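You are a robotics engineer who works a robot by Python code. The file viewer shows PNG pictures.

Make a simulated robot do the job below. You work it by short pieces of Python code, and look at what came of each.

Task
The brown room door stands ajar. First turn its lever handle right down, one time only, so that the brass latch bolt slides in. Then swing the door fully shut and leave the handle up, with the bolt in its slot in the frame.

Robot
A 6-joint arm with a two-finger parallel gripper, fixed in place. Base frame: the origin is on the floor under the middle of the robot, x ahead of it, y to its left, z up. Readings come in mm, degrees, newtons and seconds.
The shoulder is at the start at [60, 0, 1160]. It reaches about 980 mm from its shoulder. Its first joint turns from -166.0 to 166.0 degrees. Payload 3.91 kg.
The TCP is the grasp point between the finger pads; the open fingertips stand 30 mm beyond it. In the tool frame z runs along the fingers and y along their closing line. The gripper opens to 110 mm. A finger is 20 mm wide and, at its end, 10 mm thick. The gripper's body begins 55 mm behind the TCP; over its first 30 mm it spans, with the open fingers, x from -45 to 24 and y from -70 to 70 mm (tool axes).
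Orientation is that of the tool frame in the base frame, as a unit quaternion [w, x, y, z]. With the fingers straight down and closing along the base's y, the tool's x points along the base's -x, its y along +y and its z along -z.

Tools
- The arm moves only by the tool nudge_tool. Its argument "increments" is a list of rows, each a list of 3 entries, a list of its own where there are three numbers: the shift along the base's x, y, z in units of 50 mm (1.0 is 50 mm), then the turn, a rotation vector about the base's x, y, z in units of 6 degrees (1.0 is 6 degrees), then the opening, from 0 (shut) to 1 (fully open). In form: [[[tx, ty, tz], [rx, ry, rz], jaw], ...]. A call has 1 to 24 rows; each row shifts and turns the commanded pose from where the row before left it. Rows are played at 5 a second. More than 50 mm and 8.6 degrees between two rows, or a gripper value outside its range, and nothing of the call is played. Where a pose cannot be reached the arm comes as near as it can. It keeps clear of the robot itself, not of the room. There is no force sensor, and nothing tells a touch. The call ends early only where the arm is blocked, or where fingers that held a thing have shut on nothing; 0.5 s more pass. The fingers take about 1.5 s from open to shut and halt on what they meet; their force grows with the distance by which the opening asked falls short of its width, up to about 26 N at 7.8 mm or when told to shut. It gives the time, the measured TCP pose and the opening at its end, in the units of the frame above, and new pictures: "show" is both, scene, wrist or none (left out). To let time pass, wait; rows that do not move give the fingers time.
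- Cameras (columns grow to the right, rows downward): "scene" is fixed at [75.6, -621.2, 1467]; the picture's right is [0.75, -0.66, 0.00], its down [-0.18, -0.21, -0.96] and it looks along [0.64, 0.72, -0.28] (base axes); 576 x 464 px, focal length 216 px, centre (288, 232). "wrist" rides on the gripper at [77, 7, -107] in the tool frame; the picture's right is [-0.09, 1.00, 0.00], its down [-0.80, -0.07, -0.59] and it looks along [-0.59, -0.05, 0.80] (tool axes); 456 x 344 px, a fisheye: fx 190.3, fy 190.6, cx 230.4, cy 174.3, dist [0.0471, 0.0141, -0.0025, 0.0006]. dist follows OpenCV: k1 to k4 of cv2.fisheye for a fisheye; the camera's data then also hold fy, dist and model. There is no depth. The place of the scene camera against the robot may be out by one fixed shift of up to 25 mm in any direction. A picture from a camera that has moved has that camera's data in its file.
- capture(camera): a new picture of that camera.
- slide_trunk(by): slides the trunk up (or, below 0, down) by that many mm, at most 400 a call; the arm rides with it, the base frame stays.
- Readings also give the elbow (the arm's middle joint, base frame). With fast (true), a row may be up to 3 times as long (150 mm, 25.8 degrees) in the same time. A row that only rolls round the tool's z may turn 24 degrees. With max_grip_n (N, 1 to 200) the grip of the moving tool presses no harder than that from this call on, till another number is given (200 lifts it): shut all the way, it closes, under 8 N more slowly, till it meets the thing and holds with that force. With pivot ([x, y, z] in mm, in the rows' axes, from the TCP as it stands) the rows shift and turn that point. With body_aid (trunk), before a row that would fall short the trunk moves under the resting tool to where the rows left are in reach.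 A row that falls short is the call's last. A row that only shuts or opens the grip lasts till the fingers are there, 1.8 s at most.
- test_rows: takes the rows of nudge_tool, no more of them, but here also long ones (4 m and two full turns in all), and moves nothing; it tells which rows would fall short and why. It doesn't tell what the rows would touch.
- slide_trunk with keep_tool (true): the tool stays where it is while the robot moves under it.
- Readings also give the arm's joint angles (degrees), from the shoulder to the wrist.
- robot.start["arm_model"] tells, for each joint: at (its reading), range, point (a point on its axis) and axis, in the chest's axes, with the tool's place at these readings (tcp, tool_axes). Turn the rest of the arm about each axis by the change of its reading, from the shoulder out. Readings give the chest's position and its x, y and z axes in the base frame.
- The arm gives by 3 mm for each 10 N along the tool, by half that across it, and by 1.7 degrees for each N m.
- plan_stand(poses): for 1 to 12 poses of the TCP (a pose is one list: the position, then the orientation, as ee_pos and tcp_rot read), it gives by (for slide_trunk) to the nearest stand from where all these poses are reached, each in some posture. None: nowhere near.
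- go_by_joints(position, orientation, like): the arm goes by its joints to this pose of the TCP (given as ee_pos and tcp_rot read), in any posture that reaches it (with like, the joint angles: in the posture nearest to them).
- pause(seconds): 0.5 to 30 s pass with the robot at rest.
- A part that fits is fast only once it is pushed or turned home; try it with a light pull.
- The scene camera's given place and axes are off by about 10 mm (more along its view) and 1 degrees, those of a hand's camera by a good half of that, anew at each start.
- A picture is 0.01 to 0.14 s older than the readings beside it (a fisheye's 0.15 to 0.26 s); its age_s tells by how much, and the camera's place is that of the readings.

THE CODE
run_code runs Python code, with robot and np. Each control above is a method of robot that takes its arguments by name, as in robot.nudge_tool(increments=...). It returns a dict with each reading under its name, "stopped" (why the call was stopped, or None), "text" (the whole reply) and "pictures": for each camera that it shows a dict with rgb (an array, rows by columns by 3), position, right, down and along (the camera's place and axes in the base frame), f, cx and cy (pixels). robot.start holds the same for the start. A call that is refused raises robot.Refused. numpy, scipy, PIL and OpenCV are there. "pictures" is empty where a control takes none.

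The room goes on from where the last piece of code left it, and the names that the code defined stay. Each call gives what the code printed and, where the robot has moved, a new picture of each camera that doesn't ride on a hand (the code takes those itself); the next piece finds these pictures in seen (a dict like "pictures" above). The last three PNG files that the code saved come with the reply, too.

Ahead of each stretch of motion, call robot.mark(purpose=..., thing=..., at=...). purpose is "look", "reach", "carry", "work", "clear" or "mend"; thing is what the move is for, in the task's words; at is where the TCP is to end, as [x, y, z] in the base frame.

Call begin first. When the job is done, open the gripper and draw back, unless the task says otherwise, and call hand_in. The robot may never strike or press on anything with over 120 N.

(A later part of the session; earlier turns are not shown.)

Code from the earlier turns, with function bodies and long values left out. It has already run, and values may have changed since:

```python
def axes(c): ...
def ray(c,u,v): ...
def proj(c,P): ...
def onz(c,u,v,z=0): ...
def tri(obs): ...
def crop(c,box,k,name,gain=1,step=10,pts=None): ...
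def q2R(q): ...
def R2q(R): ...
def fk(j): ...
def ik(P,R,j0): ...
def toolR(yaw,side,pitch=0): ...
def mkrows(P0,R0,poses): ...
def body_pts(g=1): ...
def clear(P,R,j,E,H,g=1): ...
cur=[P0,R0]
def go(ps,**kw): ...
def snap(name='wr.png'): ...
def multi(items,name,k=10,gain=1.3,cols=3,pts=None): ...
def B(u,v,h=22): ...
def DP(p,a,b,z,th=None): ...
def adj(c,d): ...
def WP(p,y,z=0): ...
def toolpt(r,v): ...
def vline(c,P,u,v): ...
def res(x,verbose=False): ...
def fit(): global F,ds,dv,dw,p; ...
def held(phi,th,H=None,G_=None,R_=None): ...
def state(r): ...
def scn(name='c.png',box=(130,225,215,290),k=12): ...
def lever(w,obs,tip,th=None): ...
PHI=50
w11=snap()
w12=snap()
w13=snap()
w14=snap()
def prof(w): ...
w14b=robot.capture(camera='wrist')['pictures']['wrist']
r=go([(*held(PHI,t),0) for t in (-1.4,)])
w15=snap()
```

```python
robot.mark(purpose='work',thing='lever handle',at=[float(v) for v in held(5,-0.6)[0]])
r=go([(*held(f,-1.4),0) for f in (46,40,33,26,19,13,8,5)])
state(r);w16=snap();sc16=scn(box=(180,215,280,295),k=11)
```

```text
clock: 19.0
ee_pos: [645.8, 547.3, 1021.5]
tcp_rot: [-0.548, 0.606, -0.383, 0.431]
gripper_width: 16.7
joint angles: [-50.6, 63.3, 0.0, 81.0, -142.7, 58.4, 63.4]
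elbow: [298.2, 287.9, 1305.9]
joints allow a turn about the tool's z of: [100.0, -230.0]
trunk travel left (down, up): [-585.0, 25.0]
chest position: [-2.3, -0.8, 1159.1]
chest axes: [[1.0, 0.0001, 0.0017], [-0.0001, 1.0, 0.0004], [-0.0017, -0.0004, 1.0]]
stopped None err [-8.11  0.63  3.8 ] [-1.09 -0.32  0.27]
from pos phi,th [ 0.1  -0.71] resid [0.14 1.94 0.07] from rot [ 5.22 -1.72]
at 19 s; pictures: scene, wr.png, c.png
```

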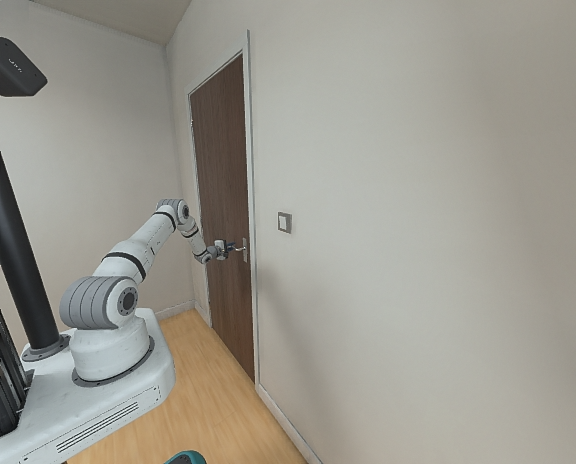

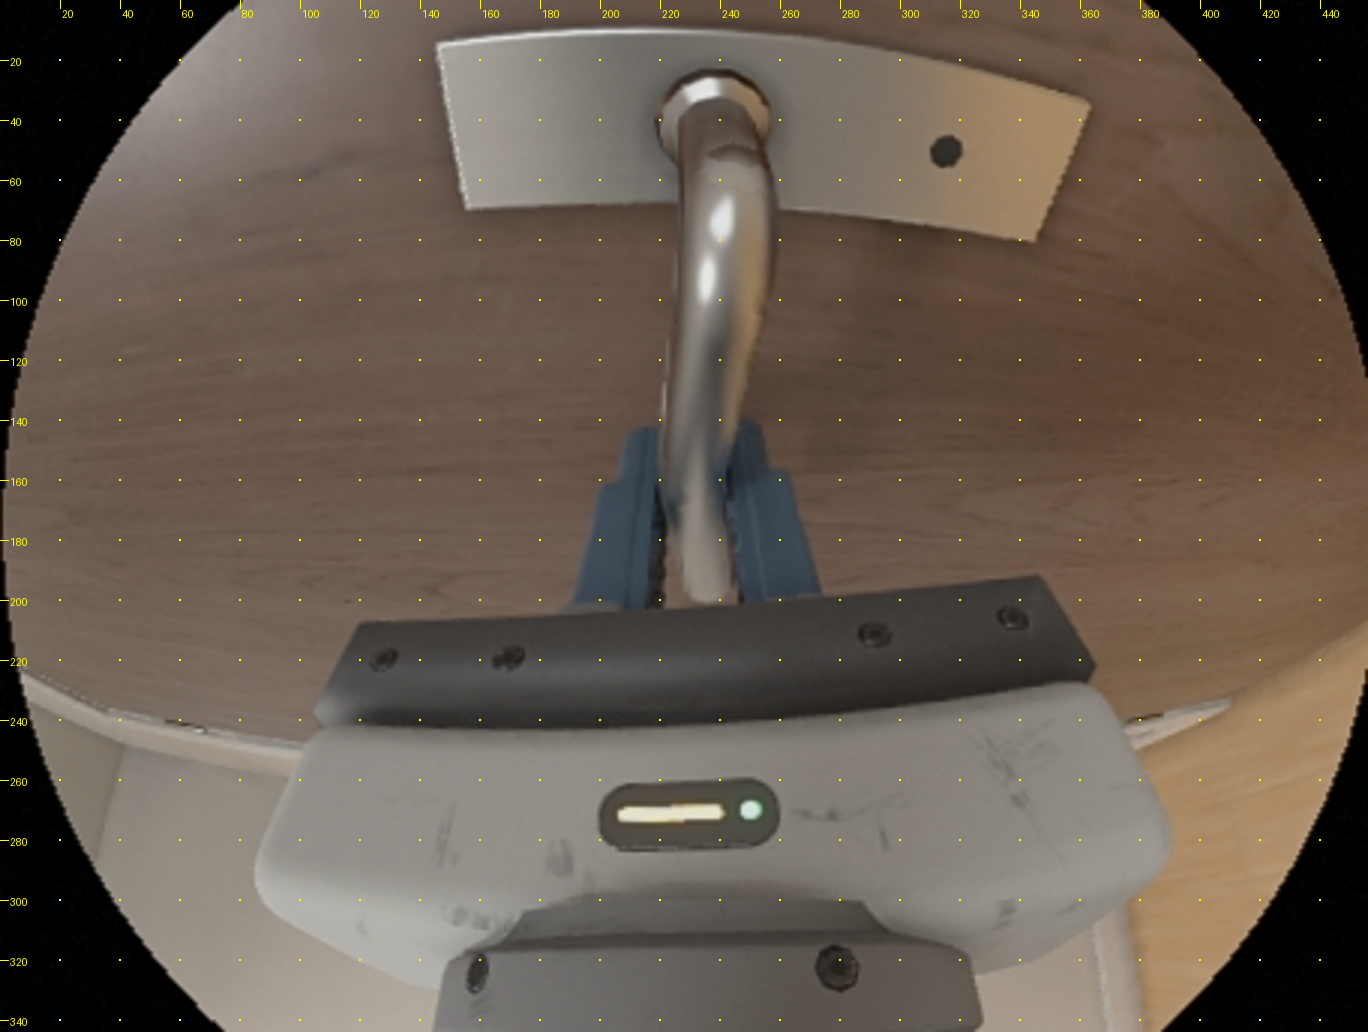

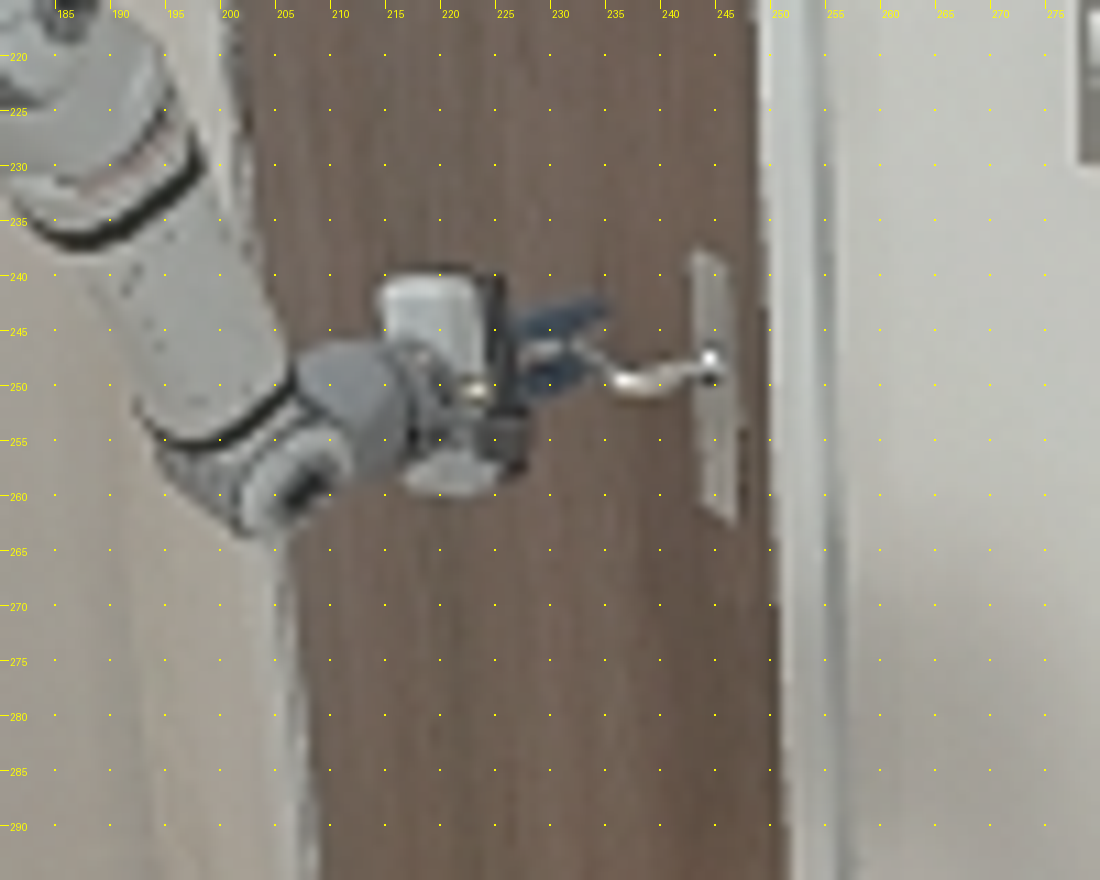

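```python
lever(w16,dict(pbo=(1091,102),pbi=(1035,242),pto=(437,45),pti=(466,209),k=(946,151),sp=(713,120)),(708,590),th=-0.7)
robot.mark(purpose='work',thing='brown room door',at=[float(v) for v in held(5,0.3)[0]])
r=go([(*held(5,t),0) for t in (-0.8,-0.2,0.35)])
state(r);w17=snap();sc17=scn(box=(180,215,280,295),k=11)
```

```text
cam corr [1.1  1.23 0.61] [ 0.05  0.36 -0.77] lever [ -0.14 119.31]
clock: 19.9
ee_pos: [643.9, 547.7, 1023.0]
tcp_rot: [-0.54, 0.599, -0.397, 0.439]
gripper_width: 16.7
joint angles: [-51.5, 63.2, 0.0, 81.0, -139.4, 59.5, 61.9]
elbow: [292.4, 291.7, 1306.5]
joints allow a turn about the tool's z of: [110.0, -230.0]
trunk travel left (down, up): [-585.0, 25.0]
chest position: [1.6, 0.7, 1159.7]
chest axes: [[1.0, 0.0001, -0.002], [-0.0001, 1.0, 0.0001], [0.002, -0.0001, 1.0]]
stopped None err [ 9.35 -0.41  5.3 ] [-0.87  0.04 -0.15]
from pos phi,th [-1.07 -0.54] resid [0.12 1.61 0.09] from rot [5.   0.45]
at 20 s; pictures: scene, wr.png, c.png
```

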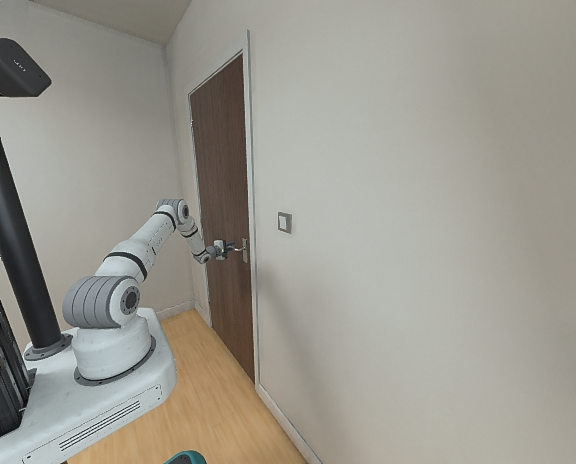

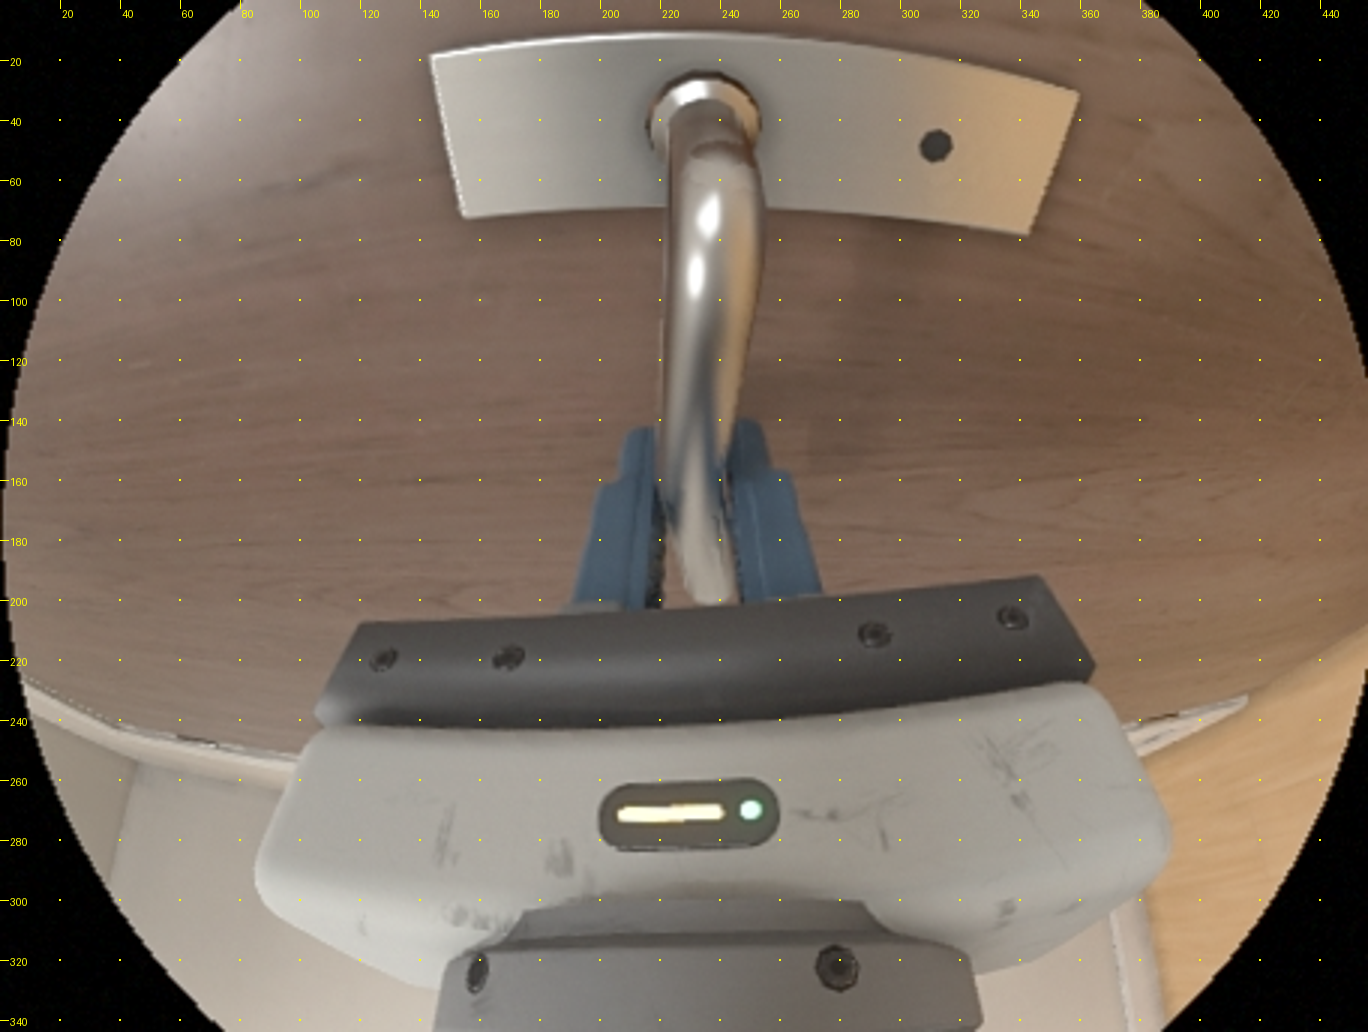

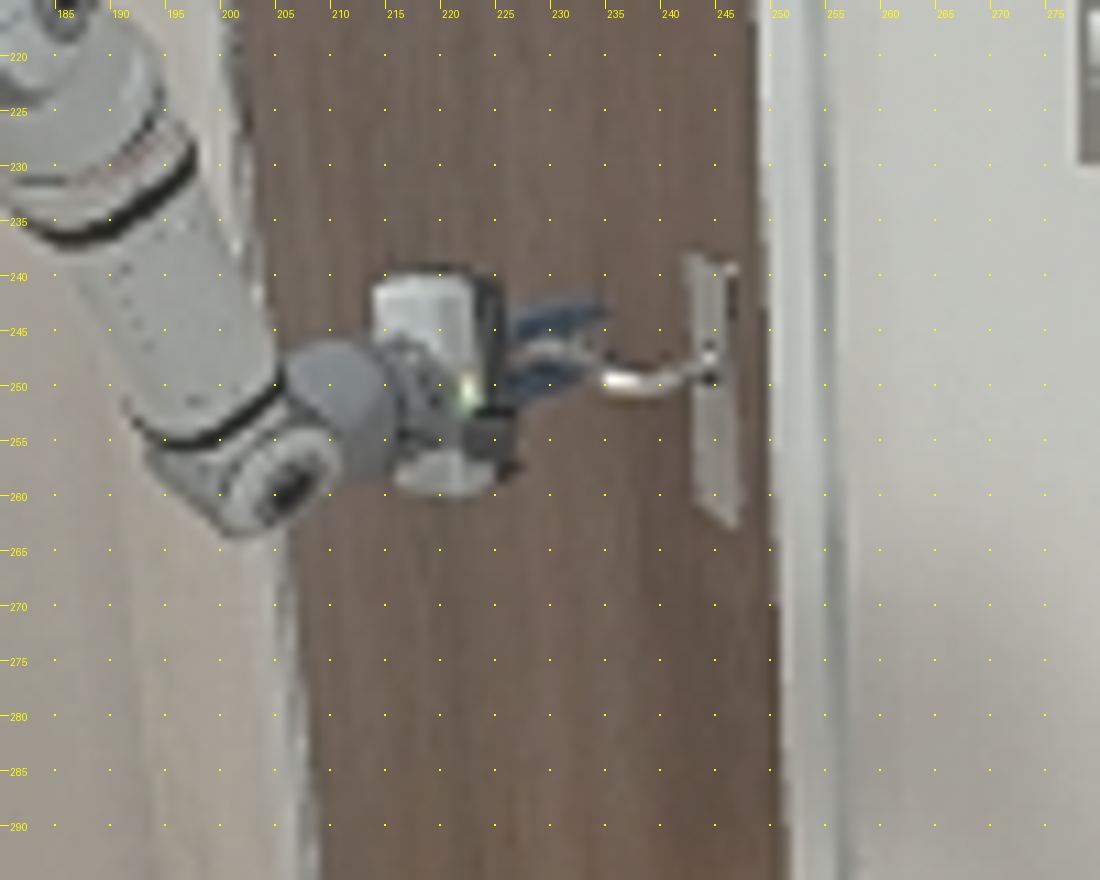

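```python
Pe,Re=held(5,-0.75)
back=np.array([-150,-55,15.])
ps=[(*held(5,-0.3),0),(Pe,Re,0),(Pe,Re,0.5)]+[(Pe+back*t,Re,g) for t,g in ((.12,.65),(.34,.8),(.6,.95),(.84,1),(1,1))]
print(robot.test_rows(increments=mkrows(cur[0],cur[1],ps))['text'])
robot.mark(purpose='clear',thing='lever handle',at=[float(v) for v in Pe+back])
r=go(ps)
w18=snap();sc18=scn(box=(160,20,310,410),k=3)
crop(w18,(170,20,300,170),7,'a.png',1.4)
```

```text
every row is in reach
clock: 22.5
ee_pos: [500.5, 489.5, 1033.8]
tcp_rot: [-0.551, 0.6, -0.393, 0.427]
gripper_width: 109.7
joint angles: [-60.0, 51.6, 0.0, 109.7, -136.9, 74.3, 72.7]
elbow: [229.9, 292.0, 1382.8]
joints allow a turn about the tool's z of: [100.0, -240.0]
trunk travel left (down, up): [-585.0, 25.0]
chest position: [0.7, 0.2, 1159.2]
chest axes: [[1.0, 0.0001, -0.0001], [-0.0001, 1.0, 0.0], [0.0001, 0.0, 1.0]]
stopped None err [ 3.79 -2.63  1.1 ] [0.17 0.16 0.37]
at 22 s; pictures: scene, wr.png, c.png, a.png
```

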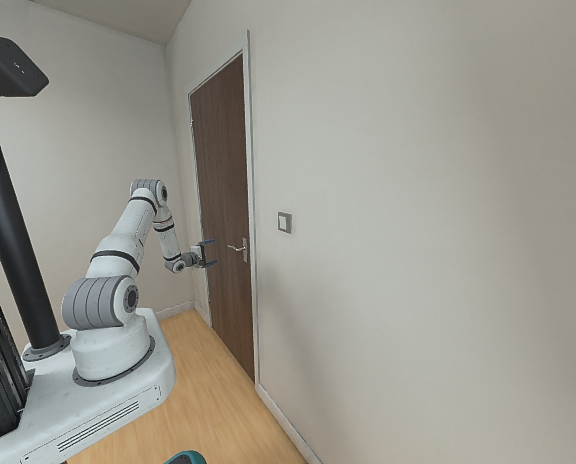

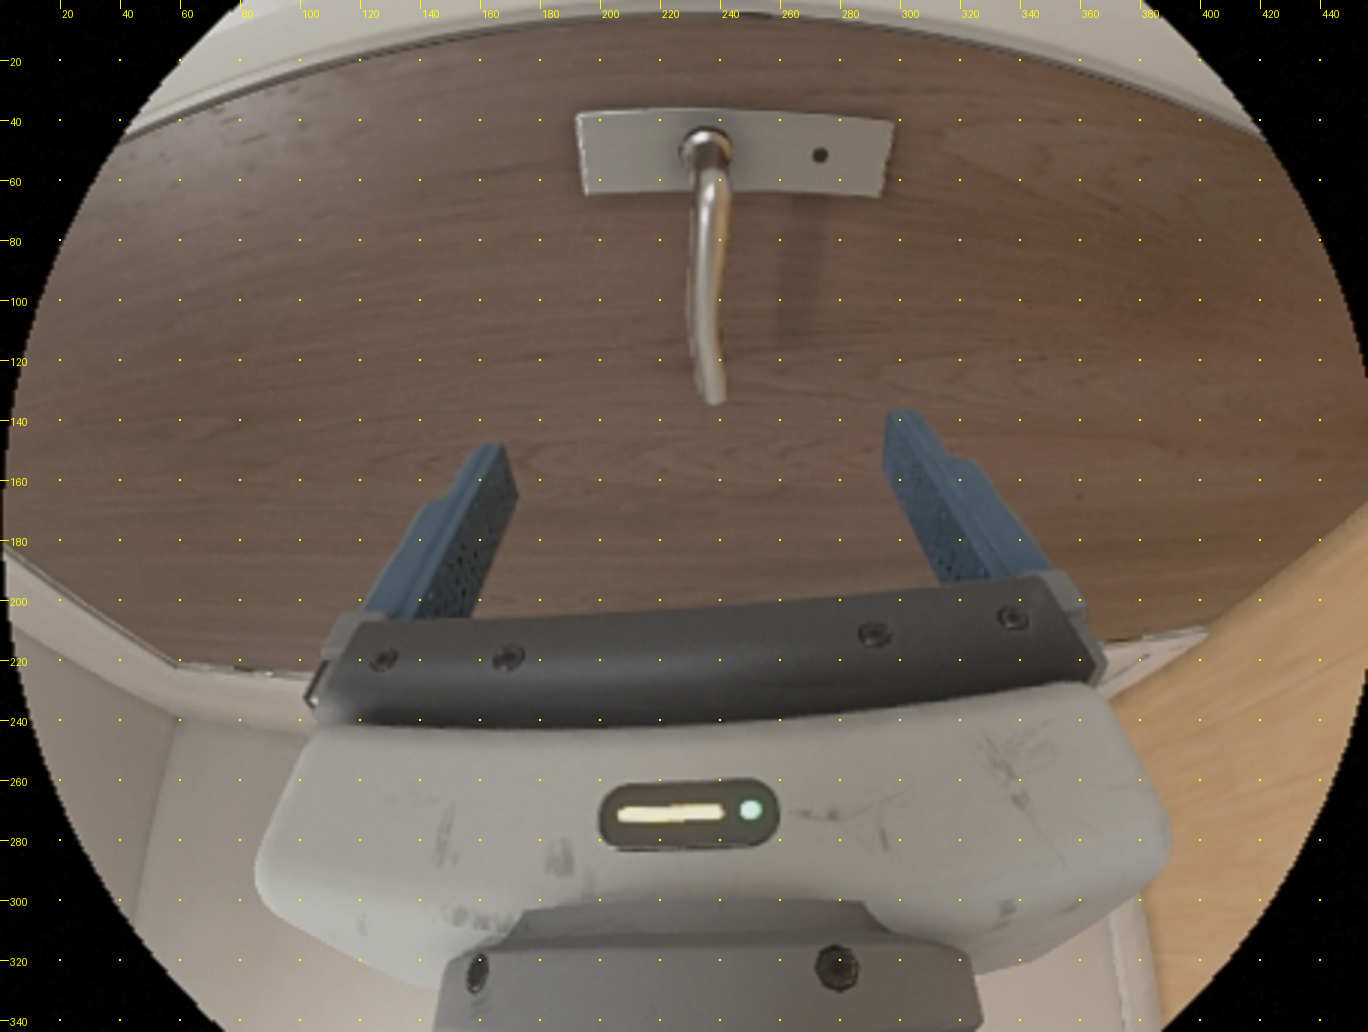

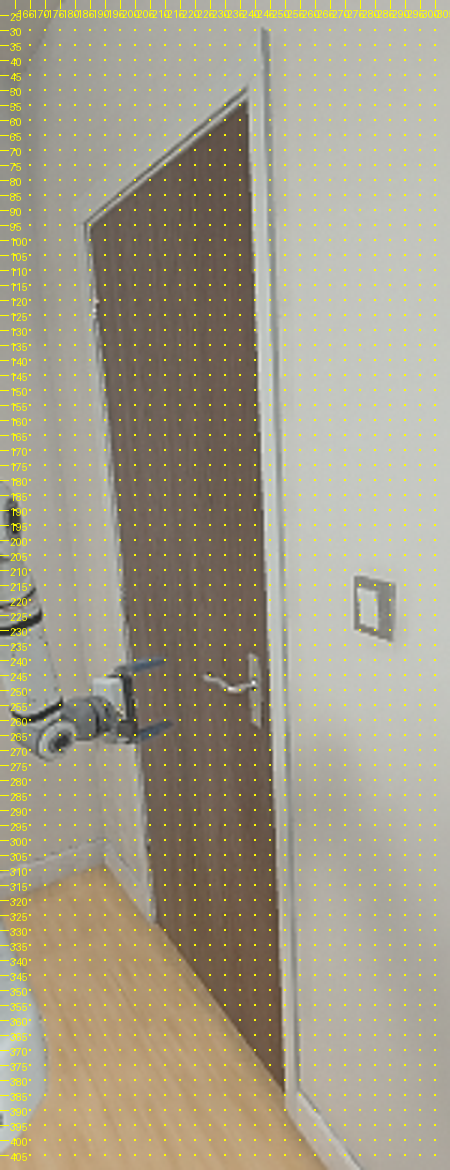

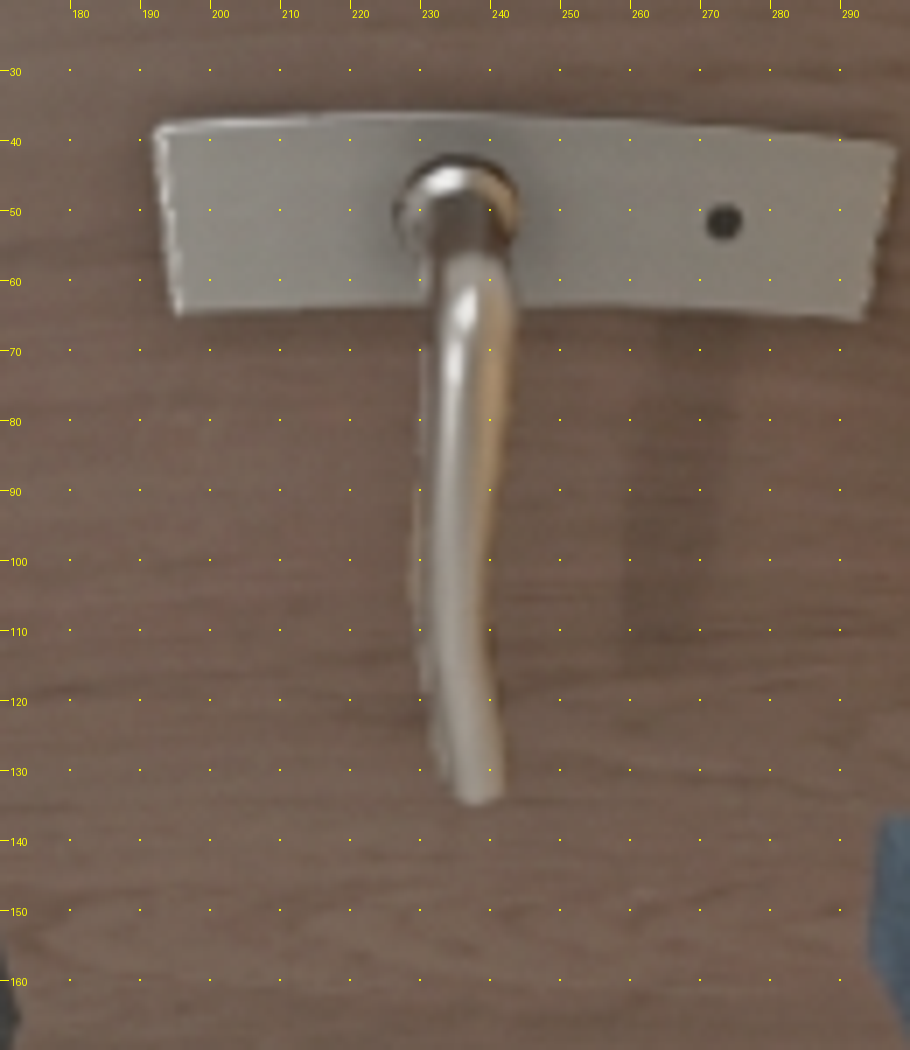

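Request:
hand_in()

```text
Handed in.
```

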